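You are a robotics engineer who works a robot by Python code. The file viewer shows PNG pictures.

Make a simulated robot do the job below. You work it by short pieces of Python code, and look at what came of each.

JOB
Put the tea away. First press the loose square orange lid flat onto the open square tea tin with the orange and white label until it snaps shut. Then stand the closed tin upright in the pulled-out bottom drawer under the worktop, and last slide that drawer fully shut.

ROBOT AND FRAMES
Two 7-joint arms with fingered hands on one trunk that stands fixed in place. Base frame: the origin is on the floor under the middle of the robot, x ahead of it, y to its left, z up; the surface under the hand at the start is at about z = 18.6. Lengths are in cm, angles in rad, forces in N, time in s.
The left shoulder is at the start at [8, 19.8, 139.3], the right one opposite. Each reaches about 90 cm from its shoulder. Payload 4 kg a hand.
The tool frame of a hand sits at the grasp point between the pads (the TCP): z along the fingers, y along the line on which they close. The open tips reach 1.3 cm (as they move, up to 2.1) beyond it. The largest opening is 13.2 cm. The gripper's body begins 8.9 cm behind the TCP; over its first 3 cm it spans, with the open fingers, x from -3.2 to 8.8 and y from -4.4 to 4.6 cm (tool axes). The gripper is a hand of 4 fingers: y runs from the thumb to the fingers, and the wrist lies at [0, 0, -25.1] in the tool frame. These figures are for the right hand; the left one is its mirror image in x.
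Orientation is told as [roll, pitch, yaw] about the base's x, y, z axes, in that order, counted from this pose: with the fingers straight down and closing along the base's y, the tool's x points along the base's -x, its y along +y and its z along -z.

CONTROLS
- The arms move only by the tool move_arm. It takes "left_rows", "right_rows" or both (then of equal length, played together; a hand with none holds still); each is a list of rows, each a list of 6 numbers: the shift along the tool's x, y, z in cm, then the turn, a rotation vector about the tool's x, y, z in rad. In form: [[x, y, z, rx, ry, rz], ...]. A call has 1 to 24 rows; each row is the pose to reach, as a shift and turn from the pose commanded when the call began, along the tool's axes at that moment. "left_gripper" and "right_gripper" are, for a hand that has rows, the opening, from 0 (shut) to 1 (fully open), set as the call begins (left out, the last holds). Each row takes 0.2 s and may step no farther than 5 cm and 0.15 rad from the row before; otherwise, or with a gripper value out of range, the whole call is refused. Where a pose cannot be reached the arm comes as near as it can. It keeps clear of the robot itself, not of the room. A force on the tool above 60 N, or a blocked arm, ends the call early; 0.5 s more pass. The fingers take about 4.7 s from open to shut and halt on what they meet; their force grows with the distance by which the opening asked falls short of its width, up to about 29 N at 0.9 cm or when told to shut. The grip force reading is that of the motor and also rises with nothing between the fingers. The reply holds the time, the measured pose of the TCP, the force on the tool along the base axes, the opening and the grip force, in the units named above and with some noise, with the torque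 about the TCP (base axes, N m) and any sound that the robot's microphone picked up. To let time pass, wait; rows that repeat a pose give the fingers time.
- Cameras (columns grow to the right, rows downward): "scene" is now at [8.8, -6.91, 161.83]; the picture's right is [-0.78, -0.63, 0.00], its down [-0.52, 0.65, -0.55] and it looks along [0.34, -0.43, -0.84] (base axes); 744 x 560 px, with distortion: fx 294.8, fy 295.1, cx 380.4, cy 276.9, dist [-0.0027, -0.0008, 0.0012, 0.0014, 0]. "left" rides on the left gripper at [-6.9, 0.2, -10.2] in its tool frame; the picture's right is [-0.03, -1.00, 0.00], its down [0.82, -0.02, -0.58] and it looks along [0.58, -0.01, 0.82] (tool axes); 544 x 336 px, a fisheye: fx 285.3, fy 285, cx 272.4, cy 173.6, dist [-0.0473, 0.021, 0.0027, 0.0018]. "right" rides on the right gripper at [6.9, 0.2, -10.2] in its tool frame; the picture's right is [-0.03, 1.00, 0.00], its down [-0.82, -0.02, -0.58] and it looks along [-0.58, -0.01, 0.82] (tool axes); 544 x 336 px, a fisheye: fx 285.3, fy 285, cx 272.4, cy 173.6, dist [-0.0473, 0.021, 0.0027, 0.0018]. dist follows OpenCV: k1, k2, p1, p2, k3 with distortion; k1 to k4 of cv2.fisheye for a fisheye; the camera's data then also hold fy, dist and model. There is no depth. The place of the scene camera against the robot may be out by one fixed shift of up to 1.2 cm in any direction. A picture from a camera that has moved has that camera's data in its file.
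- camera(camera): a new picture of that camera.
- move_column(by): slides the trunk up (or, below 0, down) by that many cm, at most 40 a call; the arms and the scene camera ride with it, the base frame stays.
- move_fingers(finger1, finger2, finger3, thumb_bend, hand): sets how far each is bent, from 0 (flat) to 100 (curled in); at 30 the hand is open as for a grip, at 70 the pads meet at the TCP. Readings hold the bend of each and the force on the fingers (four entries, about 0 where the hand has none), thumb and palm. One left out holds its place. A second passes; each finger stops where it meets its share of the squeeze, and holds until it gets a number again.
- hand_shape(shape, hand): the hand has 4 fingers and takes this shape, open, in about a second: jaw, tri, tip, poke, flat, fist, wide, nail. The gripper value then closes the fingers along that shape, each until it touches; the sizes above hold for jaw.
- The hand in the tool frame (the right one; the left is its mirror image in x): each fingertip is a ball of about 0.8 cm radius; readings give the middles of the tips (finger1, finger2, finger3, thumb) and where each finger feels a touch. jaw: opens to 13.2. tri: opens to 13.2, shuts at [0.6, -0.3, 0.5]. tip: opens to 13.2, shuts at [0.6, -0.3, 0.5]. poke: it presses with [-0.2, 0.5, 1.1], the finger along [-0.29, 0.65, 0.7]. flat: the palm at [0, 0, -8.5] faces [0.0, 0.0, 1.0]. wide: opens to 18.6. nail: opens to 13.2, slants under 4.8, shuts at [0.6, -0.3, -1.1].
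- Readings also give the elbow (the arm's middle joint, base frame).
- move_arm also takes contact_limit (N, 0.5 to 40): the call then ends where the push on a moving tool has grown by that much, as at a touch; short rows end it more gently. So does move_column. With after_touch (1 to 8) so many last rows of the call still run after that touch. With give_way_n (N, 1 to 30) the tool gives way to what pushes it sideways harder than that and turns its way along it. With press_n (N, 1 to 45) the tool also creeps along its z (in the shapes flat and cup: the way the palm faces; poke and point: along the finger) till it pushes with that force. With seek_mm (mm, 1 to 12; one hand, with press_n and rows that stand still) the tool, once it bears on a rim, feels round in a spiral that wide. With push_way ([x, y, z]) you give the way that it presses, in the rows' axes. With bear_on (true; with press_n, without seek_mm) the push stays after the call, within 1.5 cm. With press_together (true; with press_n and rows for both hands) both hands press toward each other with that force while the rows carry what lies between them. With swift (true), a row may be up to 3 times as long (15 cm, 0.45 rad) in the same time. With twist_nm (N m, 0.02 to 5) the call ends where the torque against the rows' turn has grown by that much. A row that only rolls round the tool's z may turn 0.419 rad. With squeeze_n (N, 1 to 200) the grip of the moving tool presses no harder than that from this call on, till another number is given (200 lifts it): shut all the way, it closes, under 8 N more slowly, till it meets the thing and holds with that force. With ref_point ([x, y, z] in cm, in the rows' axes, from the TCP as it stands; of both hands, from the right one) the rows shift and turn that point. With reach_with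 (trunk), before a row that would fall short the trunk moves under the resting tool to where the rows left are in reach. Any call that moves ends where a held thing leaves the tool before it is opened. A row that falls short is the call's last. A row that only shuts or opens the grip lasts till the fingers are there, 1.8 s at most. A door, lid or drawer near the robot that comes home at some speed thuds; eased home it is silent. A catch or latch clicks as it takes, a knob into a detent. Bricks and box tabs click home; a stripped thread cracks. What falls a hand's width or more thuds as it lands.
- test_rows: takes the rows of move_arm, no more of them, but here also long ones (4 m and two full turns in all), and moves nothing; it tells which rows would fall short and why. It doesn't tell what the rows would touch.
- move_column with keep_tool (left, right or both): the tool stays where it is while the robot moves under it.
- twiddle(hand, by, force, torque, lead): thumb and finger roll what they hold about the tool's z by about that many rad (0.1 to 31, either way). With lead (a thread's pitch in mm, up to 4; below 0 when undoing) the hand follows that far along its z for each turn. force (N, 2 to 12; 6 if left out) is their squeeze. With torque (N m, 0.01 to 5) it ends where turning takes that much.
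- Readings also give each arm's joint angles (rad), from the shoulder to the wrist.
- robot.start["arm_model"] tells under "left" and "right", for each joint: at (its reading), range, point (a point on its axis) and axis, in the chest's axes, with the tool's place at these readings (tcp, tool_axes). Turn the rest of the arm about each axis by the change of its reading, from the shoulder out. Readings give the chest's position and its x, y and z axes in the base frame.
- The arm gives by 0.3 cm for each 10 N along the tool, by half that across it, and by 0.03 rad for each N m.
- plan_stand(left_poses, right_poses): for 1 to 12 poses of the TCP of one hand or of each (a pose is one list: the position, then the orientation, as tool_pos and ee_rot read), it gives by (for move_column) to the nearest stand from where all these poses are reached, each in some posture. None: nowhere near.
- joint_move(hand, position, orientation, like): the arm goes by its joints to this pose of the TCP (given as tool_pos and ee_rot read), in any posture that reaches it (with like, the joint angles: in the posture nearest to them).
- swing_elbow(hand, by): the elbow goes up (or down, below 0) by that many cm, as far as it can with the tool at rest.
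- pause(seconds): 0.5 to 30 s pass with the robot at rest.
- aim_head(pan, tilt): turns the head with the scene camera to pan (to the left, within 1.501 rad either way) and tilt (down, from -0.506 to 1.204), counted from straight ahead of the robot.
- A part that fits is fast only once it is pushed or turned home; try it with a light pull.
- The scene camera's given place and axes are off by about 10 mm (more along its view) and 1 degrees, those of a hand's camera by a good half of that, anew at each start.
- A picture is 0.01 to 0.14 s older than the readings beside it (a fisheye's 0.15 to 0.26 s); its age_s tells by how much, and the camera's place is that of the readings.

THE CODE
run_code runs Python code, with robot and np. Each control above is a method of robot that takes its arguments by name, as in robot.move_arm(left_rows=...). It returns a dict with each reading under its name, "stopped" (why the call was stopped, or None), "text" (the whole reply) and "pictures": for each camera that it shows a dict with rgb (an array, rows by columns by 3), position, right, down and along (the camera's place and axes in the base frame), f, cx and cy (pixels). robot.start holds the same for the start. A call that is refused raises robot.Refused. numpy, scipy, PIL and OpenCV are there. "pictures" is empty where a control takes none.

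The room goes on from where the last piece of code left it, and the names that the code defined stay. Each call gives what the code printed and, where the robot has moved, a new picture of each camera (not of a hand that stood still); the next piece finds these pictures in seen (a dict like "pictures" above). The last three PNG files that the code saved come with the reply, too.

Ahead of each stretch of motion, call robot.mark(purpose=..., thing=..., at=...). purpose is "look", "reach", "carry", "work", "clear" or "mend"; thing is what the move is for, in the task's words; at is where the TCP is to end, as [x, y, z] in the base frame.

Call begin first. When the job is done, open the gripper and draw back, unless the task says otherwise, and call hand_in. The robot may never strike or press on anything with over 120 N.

Request:
begin()

```text
The code runs in /workdir/runs/start0.
time: 0.0
left_tool_pos: [63.58, -4.08, 117.7]
left_ee_rot: [-0.001, 0.002, 0.0]
left_ft_force: [-0.6, 0.2, 0.4]
left_moment: [0.0, 0.0, 0.01]
left_grip_width: 13.18
left_gripper_force: 0.0
left_shape: jaw
left_bend: [30.0, 30.0, 30.0, 30.0]
left_finger forces: [0.1, 0.0, 0.0, 0.0, 0.1, 0.0]
left_fingertips: [[-1.79, 7.4, 0.49], [1.9, 7.41, 0.49], [1.74, -7.47, 0.49], [-1.84, -7.35, 0.55]]
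left_joint angles: [-0.405, 1.005, 0.471, 0.572, 1.895, 2.806, -2.41]
left_elbow: [36.83, 7.47, 132.52]
right_tool_pos: [43.01, -46.79, 111.99]
right_ee_rot: [0.0, 0.0, -0.001]
right_ft_force: [0.2, -0.7, -0.5]
right_moment: [-0.01, 0.0, -0.01]
right_grip_width: 13.23
right_gripper_force: 0.0
right_shape: jaw
right_bend: [30.0, 30.0, 30.0, 30.0]
right_finger forces: [0.1, 0.0, 0.1, 0.1, 0.1, 0.0]
right_fingertips: [[1.77, 7.39, 0.45], [-1.75, 7.45, 0.48], [-1.8, -7.47, 0.58], [1.81, -7.41, 0.5]]
right_joint angles: [0.66, -0.089, 1.66, 0.494, 1.847, 2.862, -0.386]
right_elbow: [19.77, -28.99, 126.16]
trunk travel left (down, up): [-80.2, 3.8]
chest position: [0.42, -0.29, 139.22]
chest axes: [[1.0, 0.0, -0.0029], [0.0, 1.0, 0.0015], [0.0029, -0.0015, 1.0]]
head pan, tilt: [-0.895, 0.986]
at 0 s; pictures: scene, right, left
```

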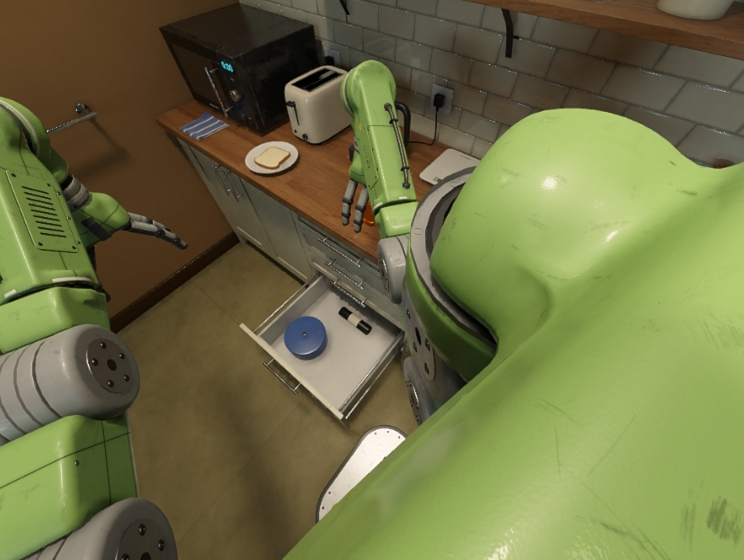

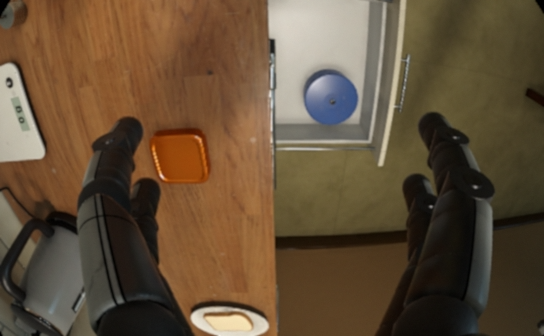

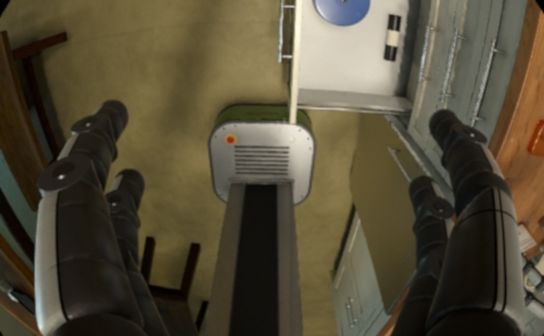

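```python
import numpy as np, cv2
from PIL import Image
print(robot.start.keys())
for k,v in robot.start['pictures'].items():
    print(k,{a:b for a,b in v.items() if a!='rgb'})
print(robot.start['arm_model'])
for k in ['scene','right','left']:
    im=Image.fromarray(robot.start['pictures'][k]['rgb']); im.resize((im.width*2,im.height*2),Image.LANCZOS).save(k+'0.png')
```

```text
dict_keys(['stopped', 'text', 'time', 'left_tool_pos', 'left_ee_rot', 'left_ft_force', 'left_moment', 'left_grip_width', 'left_gripper_force', 'left_shape', 'left_bend', 'left_finger forces', 'left_fingertips', 'left_joint angles', 'left_elbow', 'right_tool_pos', 'right_ee_rot', 'right_ft_force', 'right_moment', 'right_grip_width', 'right_gripper_force', 'right_shape', 'right_bend', 'right_finger forces', 'right_fingertips', 'right_joint angles', 'right_elbow', 'trunk travel left (down, up)', 'chest position', 'chest axes', 'head pan, tilt', 'pictures', 'arm_model'])
scene {'position': array([  8.8 ,  -6.91, 161.83]), 'right': array([-0.7806, -0.6251,  0.0013]), 'down': array([-0.5231,  0.6521, -0.5488]), 'along': array([ 0.3422, -0.429 , -0.836 ]), 'f': 294.8, 'cx': 380.4, 'cy': 276.9, 'fy': 295.1, 'dist': array([-0.0027, -0.0008,  0.0012,  0.0014,  0.    ]), 'model': 'radial', 'age_s': 0.041}
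right {'position': array([ 36.14, -46.69, 122.21]), 'right': array([ 2.560e-02,  9.997e-01, -5.000e-04]), 'down': array([ 0.8163, -0.0207,  0.5772]), 'along': array([ 0.5771, -0.0152, -0.8165]), 'f': 285.3, 'cx': 272.4, 'cy': 173.6, 'fy': 285.0, 'dist': array([-0.0473,  0.021 ,  0.0027,  0.0018]), 'model': 'fisheye', 'age_s': 0.191}
left {'position': array([ 70.42,  -3.9 , 127.84]), 'right': array([ 0.0268, -0.9997, -0.0016]), 'down': array([-0.8148, -0.0228,  0.5793]), 'along': array([-0.5791, -0.0142, -0.8151]), 'f': 285.3, 'cx': 272.4, 'cy': 173.6, 'fy': 285.0, 'dist': array([-0.0473,  0.021 ,  0.0027,  0.0018]), 'model': 'fisheye', 'age_s': 0.239}
{'left': {'at': [-0.40492, 1.00496, 0.47054, 0.57334, 1.89613, 2.80719, -2.411], 'range': [[-1.8675, 1.8675], [-1.15192, 2.16421], [-0.45379, 1.65806], [0.03491, 2.56563], [-2.86234, 2.86234], [-2.86234, 2.86234], [-3.00197, 3.00197]], 'point': [[7.57, 19.98, 10.01], [7.6, 19.97, 0.01], [20.66, 14.37, -8.95], [36.33, 7.65, -6.91], [45.82, 3.58, -5.58], [62.73, -3.66, 4.02], [62.76, -3.68, -2.98]], 'axis': [[-0.0029, 0.0015, 1.0], [-0.394, -0.9191, 0.0003], [-0.394, -0.9191, 0.0003], [-0.394, -0.9191, 0.0003], [-0.8148, 0.3491, -0.4629], [-0.6475, 0.5788, 0.4957], [-0.0048, 0.0023, 1.0]], 'slides': [False, False, False, False, False, False, False], 'tcp': [62.85, -3.72, -21.11], 'tool_axes': [[-1.0, -0.0002, -0.0048], [-0.0002, 1.0, -0.0023], [0.0048, -0.0023, -1.0]]}, 'right': {'at': [0.65973, -0.08954, 1.65928, 0.49306, 1.84603, 2.86182, -0.38485], 'range': [[-1.8675, 1.8675], [-1.15192, 2.16421], [-0.45379, 1.65806], [0.03491, 2.56563], [-2.86234, 2.86234], [-2.86234, 2.86234], [-3.00197, 3.00197]], 'point': [[7.57, -19.53, 10.07], [7.6, -19.54, 0.07], [6.46, -18.65, -16.67], [19.73, -28.94, -13.02], [27.87, -35.25, -11.55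], [42.29, -46.44, -1.69], [42.32, -46.46, -8.69]], 'axis': [[0.0029, -0.0015, -1.0], [-0.6129, -0.7901, -0.0005], [-0.6129, -0.7901, -0.0005], [-0.6129, -0.7901, -0.0005], [0.695, -0.5394, 0.4754], [0.8051, -0.3263, -0.4953], [0.0052, -0.0023, -1.0]], 'slides': [False, False, False, False, False, False, False], 'tcp': [42.42, -46.5, -26.83], 'tool_axes': [[-1.0, 0.0001, -0.0052], [0.0001, 1.0, -0.0023], [0.0052, -0.0023, -1.0]]}}
at 0 s; pictures: scene0.png, right0.png, left0.png
```

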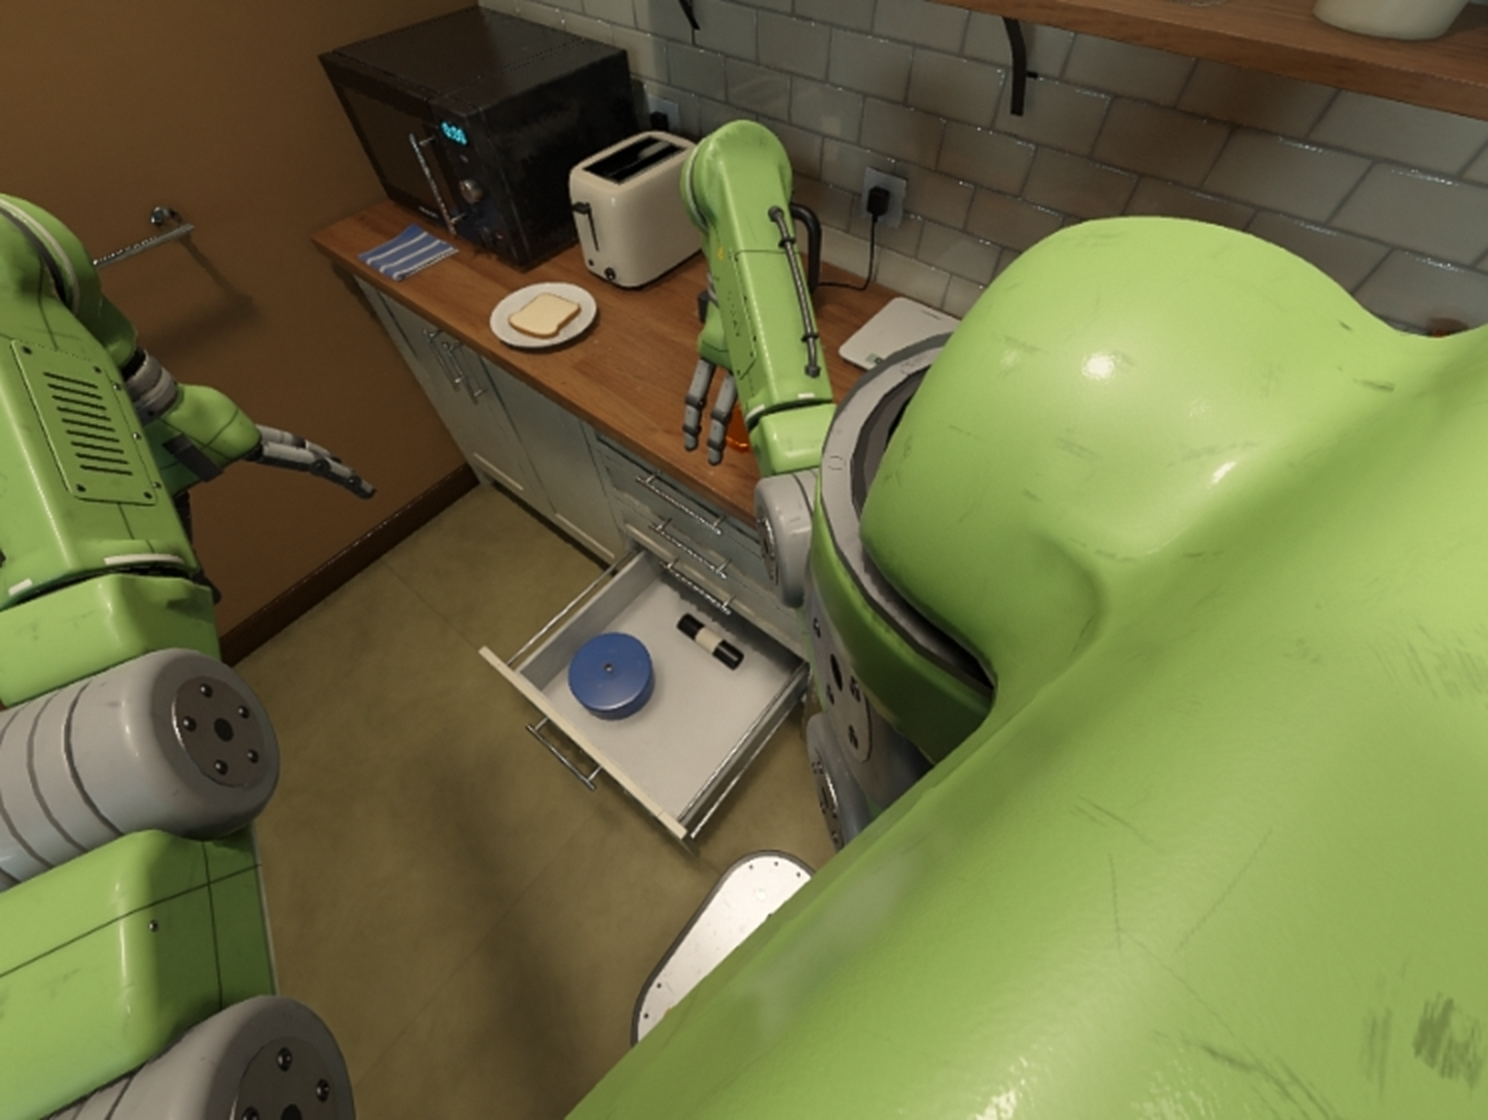

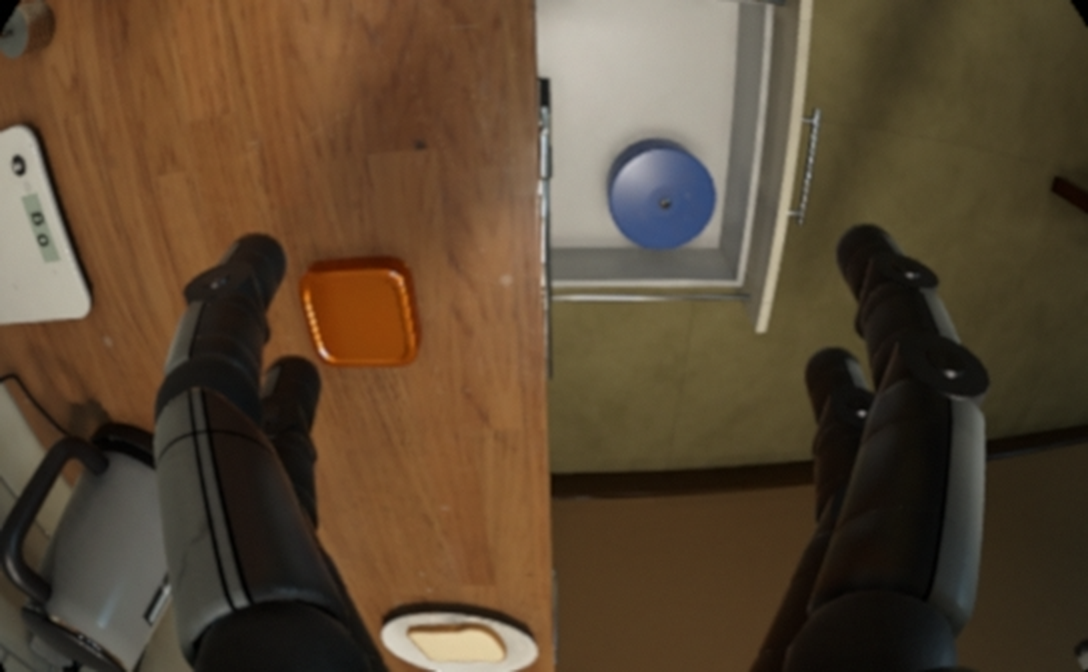

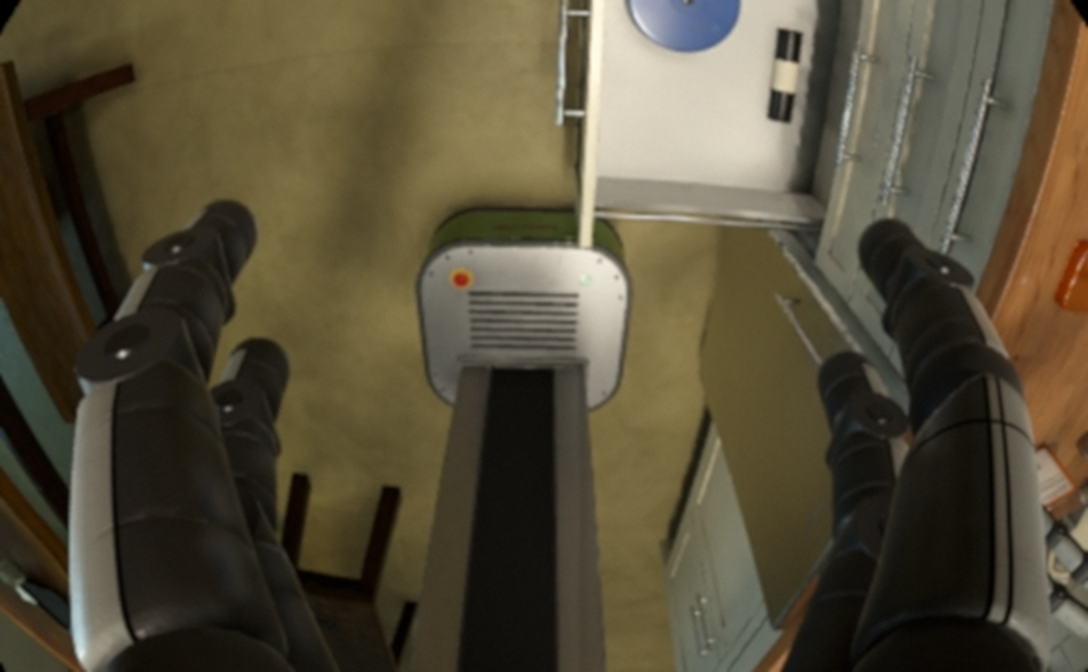

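```python
from scipy.spatial.transform import Rotation as Rot
np.set_printoptions(precision=2,suppress=True,linewidth=160)
def KD(c):
    return np.array([[c['f'],0,c['cx']],[0,c['fy'],c['cy']],[0,0,1.]]),np.array(c['dist'],float)
def ray(c,u,v):
    K,D=KD(c); p=np.array([[[u,v]]],float)
    if c['model']=='fisheye':
        x=(u-c['cx'])/c['f']; y=(v-c['cy'])/c['fy']; rd=np.hypot(x,y); th=rd
        for i in range(20):
            f=th*(1+D[0]*th**2+D[1]*th**4+D[2]*th**6+D[3]*th**8)-rd
            th-=f/(1+3*D[0]*th**2+5*D[1]*th**4+7*D[2]*th**6+9*D[3]*th**8)
        s=np.sin(th)/max(rd,1e-9); d=np.array([x*s,y*s,np.cos(th)])
    else:
        q=cv2.undistortPoints(p,K,D)[0,0]; d=np.array([q[0],q[1],1.])
    d=d[0]*np.array(c['right'])+d[1]*np.array(c['down'])+d[2]*np.array(c['along'])
    return np.array(c['position'],float),d/np.linalg.norm(d)
def proj(c,P):
    P=np.atleast_2d(np.array(P,float))-np.array(c['position'])
    X=np.stack([P@np.array(c['right']),P@np.array(c['down']),P@np.array(c['along'])],1)
    K,D=KD(c)
    if c['model']=='fisheye':
        r=np.hypot(X[:,0],X[:,1]); th=np.arctan2(r,X[:,2])
        rd=th*(1+D[0]*th**2+D[1]*th**4+D[2]*th**6+D[3]*th**8)
        s=rd/np.maximum(r,1e-9)
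        return np.stack([c['cx']+c['f']*X[:,0]*s,c['cy']+c['fy']*X[:,1]*s],1)
    return cv2.projectPoints(X,np.zeros(3),np.zeros(3),K,D)[0][:,0]
def onz(c,u,v,z):
    o,d=ray(c,u,v); return o+d*(z-o[2])/d[2]
def onax(c,u,v,ax,z):
    o,d=ray(c,u,v); return o+d*(z-o[ax])/d[ax]
def tri(*obs):
    A=np.zeros((3,3)); b=np.zeros(3); R=[]
    for c,u,v in obs:
        o,d=ray(c,u,v); M=np.eye(3)-np.outer(d,d); A+=M; b+=M@o; R.append((o,M))
    P=np.linalg.solve(A,b)
    return P,[round(float(np.linalg.norm(M@(P-o))),2) for o,M in R]
def crop(c,box,s,name,grid=10):
    im=Image.fromarray(c['rgb']).crop(box); im=im.resize((im.width*s,im.height*s),Image.BICUBIC)
    a=np.array(im)
    if grid:
        for u in range((box[0]//grid+1)*grid,box[2],grid):
            x=int((u-box[0]+.5)*s); cv2.line(a,(x,0),(x,8),(0,255,255),1)
            if (u//grid)%2==0: cv2.putText(a,str(u),(x-12,20),0,0.4,(0,255,255),1)
        for v in range((box[1]//grid+1)*grid,box[3],grid):
            y=int((v-box[1]+.5)*s); cv2.line(a,(0,y),(8,y),(0,255,255),1)
            if (v//grid)%2==0: cv2.putText(a,str(v),(10,y+4),0,0.4,(0,255,255),1)
    Image.fromarray(a).save(name)
S0,R0,L0=[robot.start['pictures'][k] for k in ['scene','right','left']]
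print('blue top',tri((S0,304.5,333.5),(R0,332.5,101.5),(L0,344,0)))
print('lid',tri((R0,181,158),(L0,543,138)))
print('plate',tri((S0,272,157),(R0,228,321)))
print('drawer front far top',tri((S0,241,325),(R0,381,165)))
print('drawer front near top',tri((S0,343,419),(L0,293,123)))
print('handle far',tri((S0,264.5,363.5),(R0,400,111)))
print('handle near',tri((S0,296,393.5),(R0,408.5,55),(L0,280,62)))
print('marker',tri((S0,355,320),(L0,393,38)))
for z in [88,90,92,95,100]:
    print(z,'lid',onz(R0,181,158,z),'tin',onz(L0,526,240,z),'edge',onz(R0,271,100,z),onz(S0,330,232,z))
crop(L0,(444,100,544,336),5,'a.png')
crop(R0,(130,110,230,200),8,'b.png')
crop(S0,(230,250,430,440),5,'c.png')
```

```text
blue top (array([ 71.79, -27.1 ,  28.96]), [0.42, 0.69, 0.94])
lid (array([ 55.45, -59.66,  92.1 ]), [0.83, 0.83])
plate (array([106.72, -60.57,  90.3 ]), [0.45, 0.45])
drawer front far top (array([ 88.7 , -10.28,  43.91]), [0.06, 0.06])
drawer front near top (array([ 29.7 , -11.3 ,  40.92]), [0.47, 0.47])
handle far (array([69.  , -5.83, 41.3 ]), [0.23, 0.23])
handle near (array([50.27, -6.08, 41.21]), [0.3, 0.55, 0.74])
marker (array([ 60.37, -50.58,  20.51]), [0.5, 0.5])
88 lid [ 57.17 -60.7   88.  ] tin [ 16.98 -90.95  88.  ] edge [ 48.87 -47.21  88.  ] [ 63.3  -48.24  88.  ]
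90 lid [ 55.94 -59.88  90.  ] tin [ 19.66 -86.58  90.  ] edge [ 48.12 -47.18  90.  ] [ 61.82 -47.12  90.  ]
92 lid [ 54.71 -59.06  92.  ] tin [ 22.34 -82.21  92.  ] edge [ 47.38 -47.15  92.  ] [ 60.35 -46.    92.  ]
95 lid [ 52.86 -57.83  95.  ] tin [ 26.37 -75.66  95.  ] edge [ 46.26 -47.1   95.  ] [ 58.13 -44.32  95.  ]
100 lid [ 49.79 -55.79 100.  ] tin [ 33.07 -64.73 100.  ] edge [ 44.4  -47.03 100.  ] [ 54.44 -41.52 100.  ]
at 0 s; pictures: a.png, b.png, c.png
```

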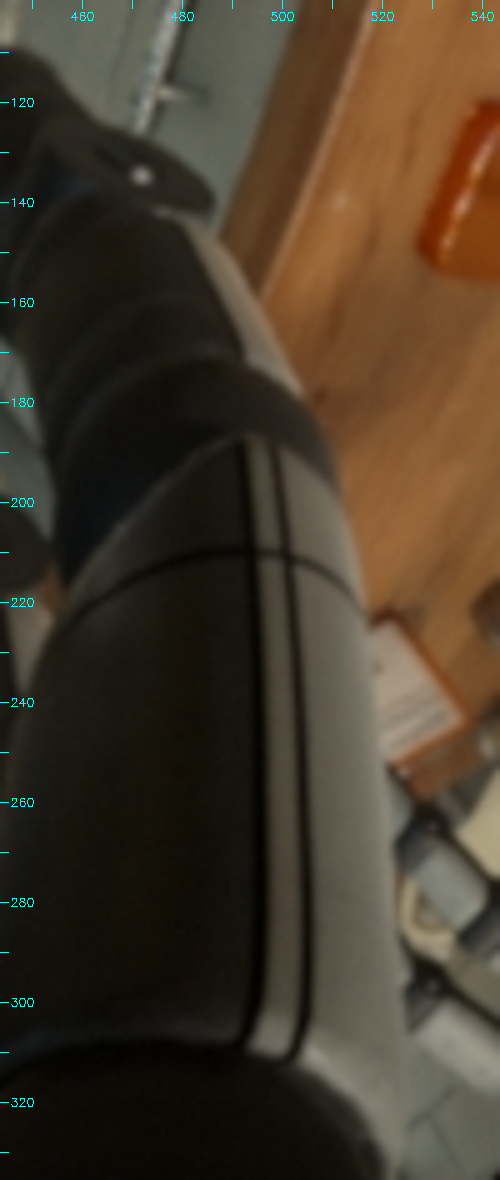

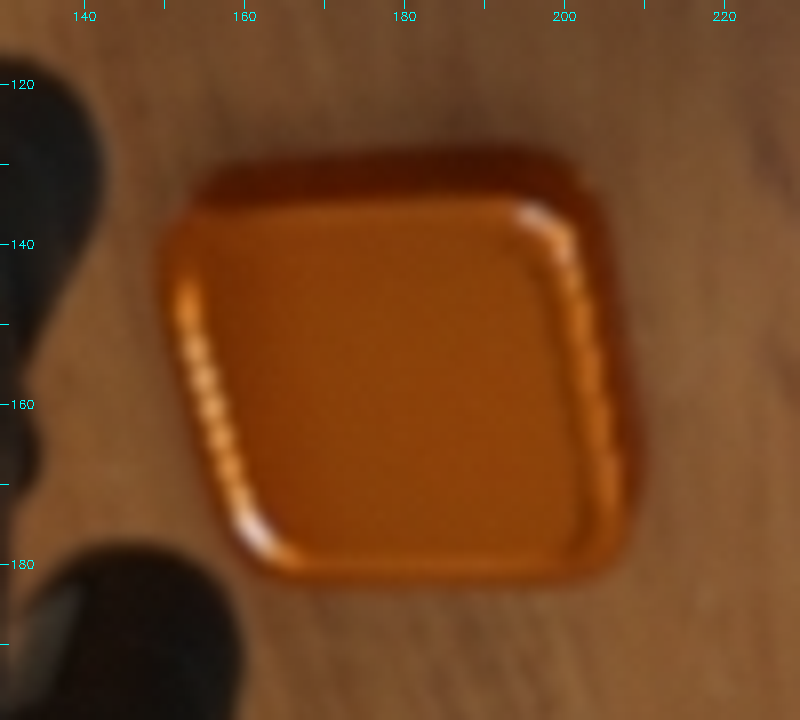

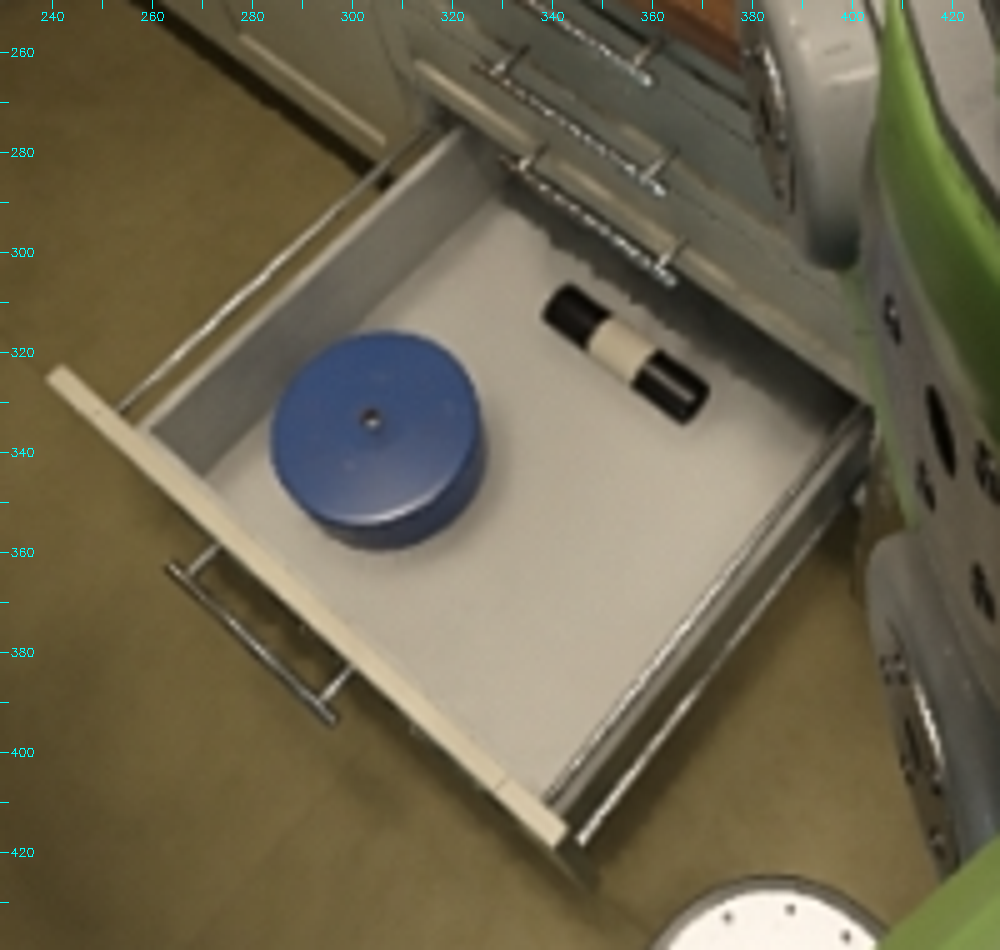

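```python
print(onz(L0,521,222,90), proj(S0,[[27,-72,90],[27,-72,100]]))
for uv in [(478,162),(510,127),(570,108),(630,120),(690,163),(715,169),(432,262)]:
    o,d=ray(S0,*uv); 
    print(uv,d,[round(float(np.linalg.norm(np.cross(np.array([8,-19.8,z])-o,d))),1) for z in (140,143,146,149,152)])
for uv in [(151,136),(203,133),(208,182),(160,183)]:
    print(onz(R0,*uv,91.5))
for yaw in [0,-0.8,-1.57,1.57,3.1]:
    print(yaw,robot.plan_stand(right_poses=[[55,-59,91,0,0,yaw],[55,-59,105,0,0,yaw],[28,-72,106,0,0,yaw],[28,-72,97,0,0,yaw]]))
```

```text
[ 28.66 -75.48  90.  ] [[463.03 237.63]
 [471.12 214.96]]
(478, 162) [ 0.26 -0.79 -0.55] [12.5, 10.2, 8.1, 6.2, 5.0]
(510, 127) [ 0.22 -0.86 -0.46] [14.3, 11.7, 9.3, 7.0, 5.0]
(570, 108) [ 0.11 -0.91 -0.39] [15.2, 12.5, 9.8, 7.2, 4.6]
(630, 120) [-0.03 -0.92 -0.38] [15.2, 12.5, 9.7, 6.9, 4.2]
(690, 163) [-0.18 -0.89 -0.41] [14.7, 12.0, 9.3, 6.6, 4.1]
(715, 169) [-0.23 -0.89 -0.41] [15.0, 12.3, 9.6, 7.0, 4.5]
(432, 262) [ 0.23 -0.56 -0.79] [6.9, 6.0, 5.6, 5.8, 6.5]
[ 51.47 -62.85  91.5 ]
[ 51.5  -55.65  91.5 ]
[ 59.04 -56.15  91.5 ]
[ 59.09 -63.47  91.5 ]
0 {'stopped': None, 'text': 'by: None', 'by': None, 'pictures': {}}
-0.8 {'stopped': None, 'text': 'by: None', 'by': None, 'pictures': {}}
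-1.57 {'stopped': None, 'text': 'by: None', 'by': None, 'pictures': {}}
1.57 {'stopped': None, 'text': 'by: None', 'by': None, 'pictures': {}}
3.1 {'stopped': None, 'text': 'by: None', 'by': None, 'pictures': {}}
at 0 s; pictures: scene
```

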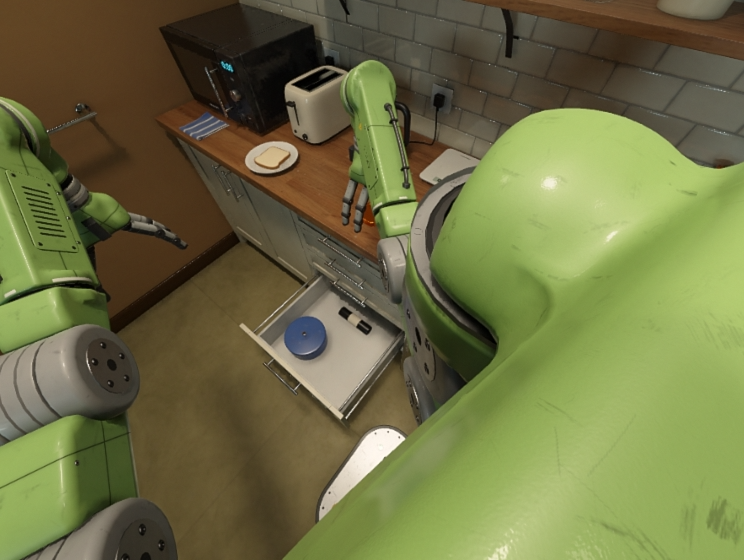

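```python
from scipy.optimize import least_squares
AM=robot.start['arm_model']
R_0=np.diag([-1.,1,-1])
def Rof(rpy): return Rot.from_euler('xyz',rpy).as_matrix()@R_0
def rpyof(R): return Rot.from_matrix(R@R_0.T).as_euler('xyz')
last=robot.start
def fk(q,hand='right',chest=None,full=False):
    m=AM[hand]; R=np.eye(3); t=np.zeros(3); pts=[]
    for i in range(7):
        p=np.array(m['point'][i]); a=np.array(m['axis'][i]); a=a/np.linalg.norm(a)
        pts.append(R@p+t)
        Ri=Rot.from_rotvec(a*(q[i]-m['at'][i])).as_matrix()
        t=R@(p-Ri@p)+t; R=R@Ri
    C=np.array(last['chest axes']).T; c=np.array(last['chest position'] if chest is None else chest)
    P=C@(R@np.array(m['tcp'])+t)+c; RR=C@R@np.array(m['tool_axes']).T
    if full: return P,RR,np.array([C@p+c for p in pts])
    return P,RR
def ik(P,R,q0,hand='right',chest=None):
    rg=np.array(AM[hand]['range']); q0=np.clip(q0,rg[:,0]+1e-4,rg[:,1]-1e-4)
    def f(q):
        p,r=fk(q,hand,chest); return np.r_[p-P,30*Rot.from_matrix(r@R.T).as_rotvec(),0.05*(q-q0)]
    s=least_squares(f,q0,bounds=(rg[:,0],rg[:,1])); return s.x,np.linalg.norm(s.fun[:6])
q0=np.array(last['right_joint angles']); print(fk(q0))
for P in [[55,-59,91],[55,-59,105],[28,-72,106],[28,-72,97],[26,-78,106],[26,-78,97]]:
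    print(P,[robot.plan_stand(right_poses=[P+[0,0,y]])['by'] for y in (0,-1.57,3.1,1.57)])
    for dz in (0,-10,-20):
        print('   ',dz,ik(np.array(P),Rof([0,0,-1.57]),q0,chest=np.array(last['chest position'])+[0,0,dz]))
```

```text
(array([ 42.8 , -46.76, 112.28]), array([[-1., -0.,  0.],
       [-0.,  1., -0.],
       [-0., -0., -1.]]))
[55, -59, 91] [-20.0, -20.0, -20.0, -20.0]
    0 (array([ 0.69,  1.21, -0.21,  0.33,  2.68,  1.57,  1.98]), np.float64(0.5281135662182614))
    -10 (array([0.69, 0.92, 0.31, 0.43, 2.46, 2.04, 1.76]), np.float64(0.0011981913182607439))
    -20 (array([0.69, 0.97, 0.41, 0.5 , 2.22, 2.41, 1.53]), np.float64(0.0009544852191981735))
[55, -59, 105] [-10.0, -10.0, -10.0, -10.0]
    0 (array([0.69, 0.92, 0.38, 0.46, 2.37, 2.19, 1.67]), np.float64(0.0010209256585591224))
    -10 (array([0.69, 1.03, 0.4 , 0.53, 2.1 , 2.57, 1.41]), np.float64(0.000994882000866745))
    -20 (array([0.69, 1.27, 0.37, 0.42, 1.84, 2.86, 1.15]), np.float64(0.001154819988023743))
[28, -72, 106] [-10.0, -10.0, -10.0, -10.0]
    0 (array([1.21, 0.56, 0.74, 0.63, 2.16, 2.5 , 0.95]), np.float64(0.0004442045331166679))
    -10 (array([1.21, 0.67, 0.91, 0.48, 1.84, 2.86, 0.64]), np.float64(0.00035136718004359695))
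    -20 (array([1.21, 0.95, 1.07, 0.04, 1.84, 2.86, 0.64]), np.float64(0.0003886327797030381))
[28, -72, 97] [-10.0, -10.0, -10.0, -10.0]
    0 (array([1.21, 0.52, 0.65, 0.55, 2.41, 2.12, 1.21]), np.float64(0.000501835482150991))
    -10 (array([1.21, 0.57, 0.74, 0.64, 2.12, 2.55, 0.92]), np.float64(0.00044451266967572236))
    -20 (array([1.21, 0.69, 0.94, 0.43, 1.84, 2.86, 0.64]), np.float64(0.00034048219498332926))
[26, -78, 106] [-10.0, -10.0, -10.0, -10.0]
    0 (array([1.27, 0.89, 0.44, 0.44, 2.35, 2.23, 1.08]), np.float64(0.0008749417961530708))
    -10 (array([1.27, 1.02, 0.47, 0.48, 2.09, 2.58, 0.82]), np.float64(0.0008542889986744054))
    -20 (array([1.27, 1.27, 0.43, 0.36, 1.84, 2.86, 0.57]), np.float64(0.001037170191310144))
[26, -78, 97] [-10.0, -10.0, -10.0, -10.0]
    0 (array([1.27, 0.93, 0.24, 0.38, 2.53, 1.89, 1.26]), np.float64(0.0014367916777509216))
    -10 (array([1.27, 0.9 , 0.45, 0.45, 2.33, 2.26, 1.05]), np.float64(0.0008581041588440546))
    -20 (array([1.27, 1.04, 0.47, 0.48, 2.06, 2.62, 0.79]), np.float64(0.0008685647641277659))
at 0 s; pictures: scene
```

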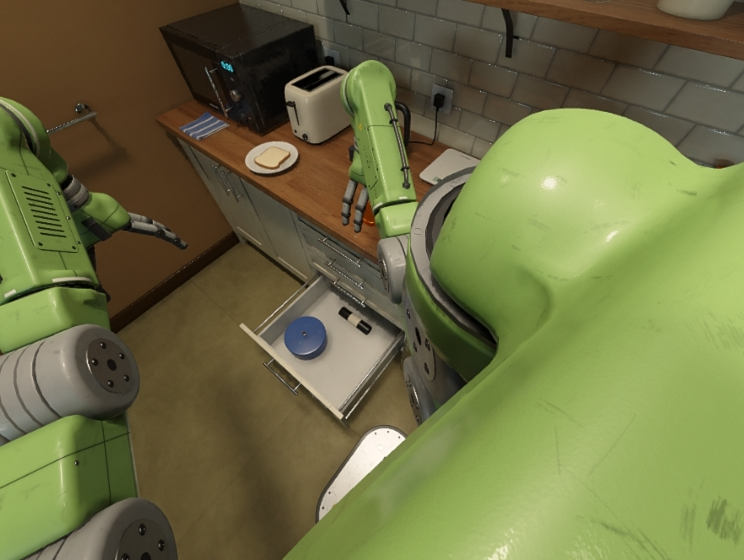

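```python
crop(S0,(380,0,744,200),4,'a.png',20)
print('wall foot',onz(S0,425,137,90),onz(S0,445,146,90),onz(R0,5,195,90),onz(R0,20,225,90))
for uv in [(560,8),(650,25),(743,42),(743,58)]:
    print(uv,[onax(S0,*uv,1,y) for y in (-80,-85,-90,-95)])
print(onax(S0,509,57,1,-110))
```

```text
wall foot [  67.84 -110.99   90.  ] [  57.79 -110.77   90.  ] [  63.38 -108.82   90.  ] [  73.03 -110.63   90.  ]
(560, 8) [array([ 26.72, -80.  , 144.61]), array([ 27.95, -85.  , 143.44]), array([ 29.17, -90.  , 142.26]), array([ 30.4 , -95.  , 141.08])]
(650, 25) [array([ 12.35, -80.  , 144.88]), array([ 12.6 , -85.  , 143.72]), array([ 12.84, -90.  , 142.56]), array([ 13.08, -95.  , 141.4 ])]
(743, 42) [array([  0.24, -80.  , 145.22]), array([ -0.34, -85.  , 144.08]), array([ -0.93, -90.  , 142.95]), array([ -1.51, -95.  , 141.81])]
(743, 58) [array([ -1.17, -80.  , 143.55]), array([ -1.85, -85.  , 142.3 ]), array([ -2.53, -90.  , 141.05]), array([ -3.21, -95.  , 139.8 ])]
[  42.84 -110.    125.03]
at 0 s; pictures: a.png
```

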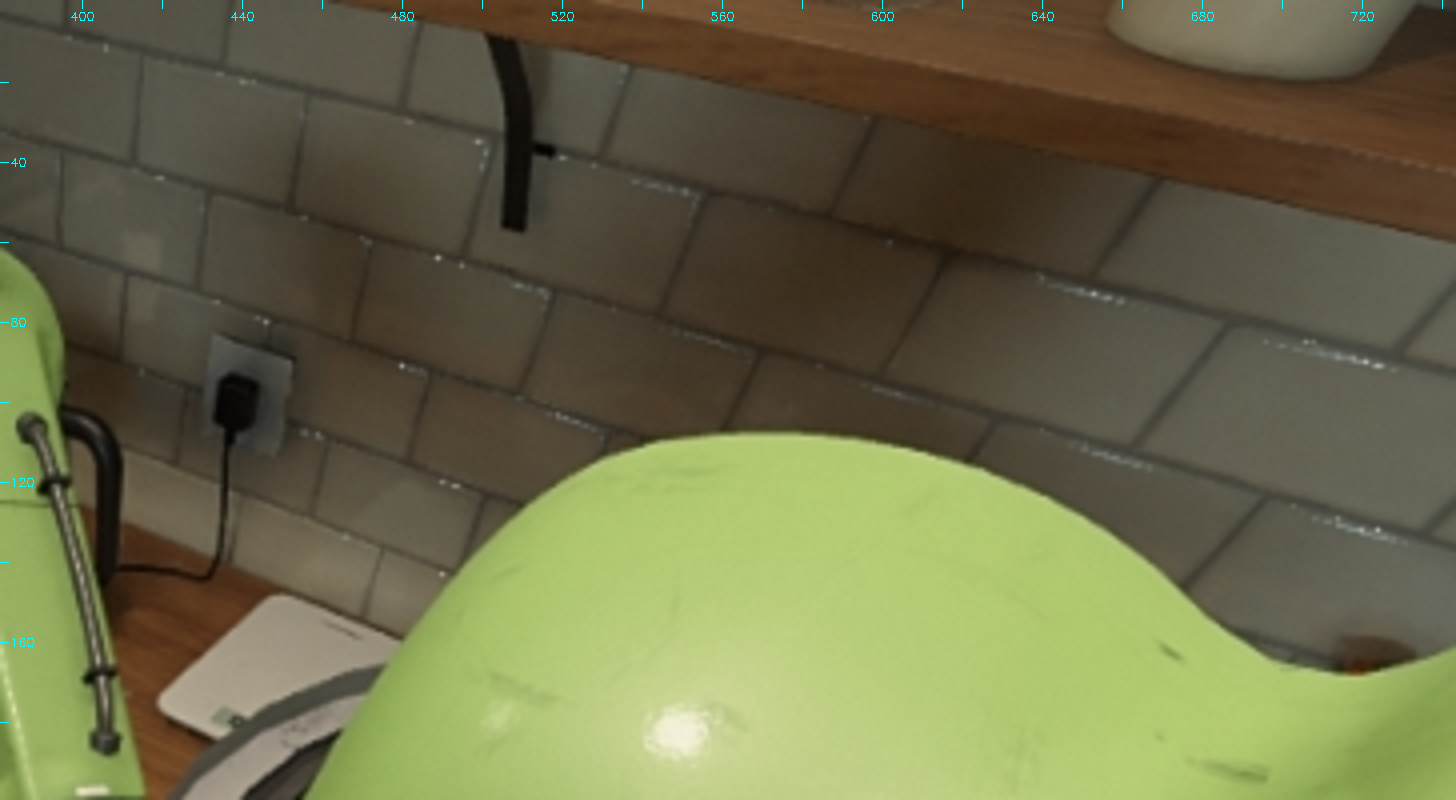

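```python
cmd={'P':np.array(last['right_tool_pos'],float),'R':Rof([0,0,0])}
PICS={}
def show(r,h='right'):
    global last
    last=r
    print('t',r.get('time'),'stopped',r['stopped'],'| pos',r[h+'_tool_pos'],'rot',r[h+'_ee_rot'],'F',r[h+'_ft_force'],'M',r[h+'_moment'],'w',r[h+'_grip_width'],'gf',r[h+'_gripper_force'],'ff',r[h+'_finger forces'])
    print('   q',r[h+'_joint angles'],'elbow',r[h+'_elbow'],'chest',r['chest position'],'left',r['left_tool_pos'])
    known=set(robot.start.keys())
    for k in r:
        if k not in known: print('   ',k,':',r[k])
def sync(r=None):
    r=r or last
    cmd['P']=np.array(r['right_tool_pos'],float); cmd['R']=Rof(r['right_ee_rot'])
def torow(P,R):
    return list(map(float,np.r_[cmd['R'].T@(np.array(P)-cmd['P']),Rot.from_matrix(cmd['R'].T@R).as_rotvec()]))
def path(P,R=None,via=None,step=3.0,rstep=0.11,n=None):
    R=cmd['R'] if R is None else R
    pts=[cmd['P']]+[np.array(v,float) for v in (via or [])]+[np.array(P,float)]
    ts=np.linspace(0,1,400)
    def bez(t):
        p=list(pts)
        while len(p)>1: p=[(1-t)*a+t*b for a,b in zip(p[:-1],p[1:])]
        return p[0]
    C=np.array([bez(t) for t in ts]); s=np.r_[0,np.cumsum(np.linalg.norm(np.diff(C,axis=0),axis=1))]
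    rv=Rot.from_matrix(cmd['R'].T@R).as_rotvec()
    if n is None: n=int(min(24,max(2,np.ceil(max(s[-1]/step,np.linalg.norm(rv)/rstep))+2)))
    w=np.array([min(1,(i+1)/3,(n-i)/3) for i in range(n)]); u=np.cumsum(w)/w.sum()
    out=[]
    for a in u:
        p=np.array([np.interp(a*s[-1],s,C[:,k]) for k in range(3)]) if s[-1]>1e-6 else C[-1]
        out.append((p,cmd['R']@Rot.from_rotvec(rv*a).as_matrix()))
    return out
def go(P,R=None,via=None,step=3.0,rstep=0.11,n=None,test=False,**kw):
    ps=path(P,R,via,step,rstep,n); rows=[torow(*p) for p in ps]
    if test:
        print(robot.test_rows(right_rows=rows)['text']); return
    r=robot.move_arm(right_rows=rows,**kw); show(r)
    if r['stopped'] or 'press_n' in kw or 'give_way_n' in kw: sync(r)
    else: cmd['P'],cmd['R']=ps[-1]
    return r
def snap(name,cam='right',n=4):
    cs=[robot.camera(camera=cam)['pictures'][cam] for i in range(n)]
    c=dict(cs[-1]); c['rgb']=np.mean([x['rgb'].astype(float) for x in cs],0).round().astype(np.uint8)
    for k in ['position','right','down','along']: c[k]=np.mean([x[k] for x in cs],0)
    c['P']=np.array(last['right_tool_pos']); c['rot']=np.array(last['right_ee_rot']); c['tips']=np.array(last['right_fingertips'])
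    PICS[name]=c; return c
snap('r0'); snap('l0','left'); snap('s0','scene',2)
go([55.3,-59.3,112],Rof([0,0,-1.61]),test=True)
robot.mark(purpose='reach',thing='loose square orange lid',at=[55.3,-59.5,91.5])
r=go([55.3,-59.3,112],Rof([0,0,-1.61]),rstep=0.13,right_gripper=0.8)
print(r['pictures'].keys())
c=snap('r1'); crop(c,(0,0,544,336),3,'a.png',20)
```

```text
every row is in reach
right fingertips at the last pose, as now bent (base frame): [[62.7, -57.7, 111.7], [62.5, -61.3, 111.7], [47.7, -60.7, 111.7], [47.9, -57.1, 111.6]]
t 4.2 stopped None | pos [55.24, -59.3, 112.09] rot [0.002, -0.001, -1.607] F [0.1, 0.2, -0.7] M [-0.04, -0.02, -0.02] w 10.38 gf 0.0 ff [0.0, 0.0, 0.0, 0.0, 0.1, 0.0]
   q [0.698, 0.974, 0.449, 0.485, 2.197, 2.445, 1.536] elbow [31.62, -39.73, 131.29] chest [0.45, -0.25, 139.22] left [63.62, -4.09, 117.7]
    right joints allow a turn about the tool's z of : [1.571, -4.712]
dict_keys([])
at 4 s; pictures: scene, right, a.png
```

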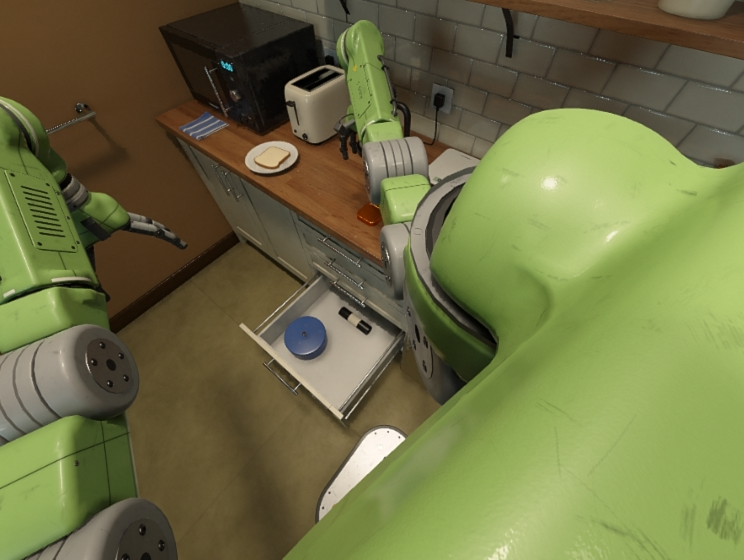

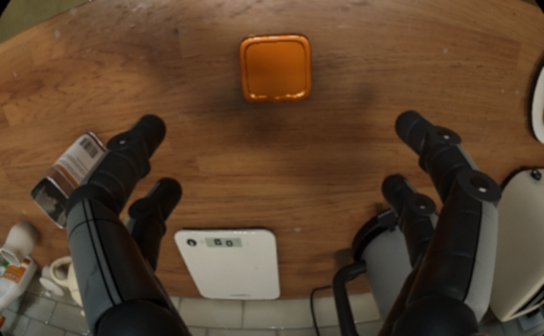

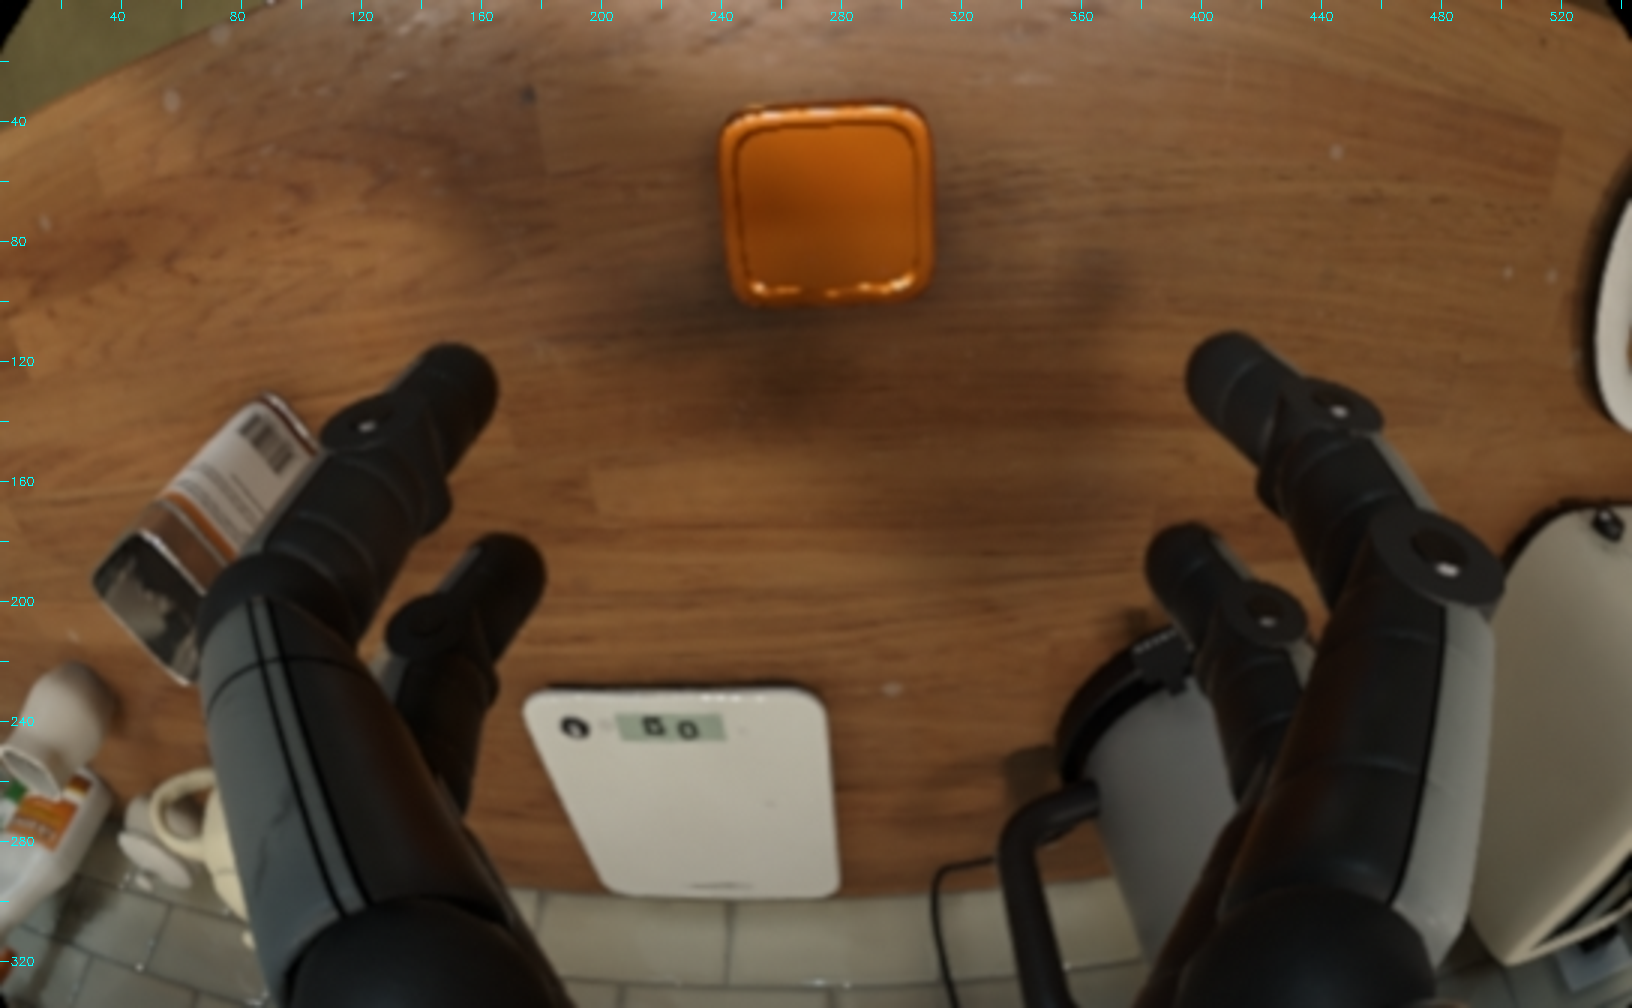

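```python
c=PICS['r1']
print('tin foot',onz(c,88,131,90),onz(c,106,147,90))
for z in (99,101,103): print(z,onz(c,50,174,z),onz(c,31,195,z),onz(c,62,227,z))
robot.mark(purpose='reach',thing='loose square orange lid',at=[55.3,-59.5,91.5])
r=robot.move_column(by=-12); show(r); cmd['P']=cmd['P']+[0,0,-12]
c=snap('r2'); crop(c,(0,0,544,336),3,'a.png',20)
l=snap('l2','left'); crop(l,(384,100,544,336),5,'b.png',10)
crop(PICS['r1'],(10,110,130,240),8,'c.png',10)
```

```text
tin foot [ 27.52 -65.82  90.  ] [ 29.89 -68.87  90.  ]
99 [ 25.57 -67.13  99.  ] [ 18.23 -70.56  99.  ] [ 21.3  -77.06  99.  ]
101 [ 28.15 -65.87 101.  ] [ 21.45 -69.   101.  ] [ 24.25 -74.94 101.  ]
103 [ 30.74 -64.6  103.  ] [ 24.66 -67.44 103.  ] [ 27.21 -72.83 103.  ]
t 6.2 stopped None | pos [55.21, -59.23, 100.13] rot [0.002, -0.001, -1.607] F [-0.7, -0.2, 0.5] M [0.01, -0.02, -0.04] w 10.38 gf 0.1 ff [0.0, 0.0, 0.0, 0.1, 0.0, 0.1]
   q [0.698, 0.972, 0.449, 0.483, 2.203, 2.438, 1.543] elbow [31.97, -39.74, 119.2] chest [0.54, -0.3, 127.49] left [63.43, -4.06, 105.87]
at 6 s; pictures: scene, right, left, a.png, b.png, c.png
```

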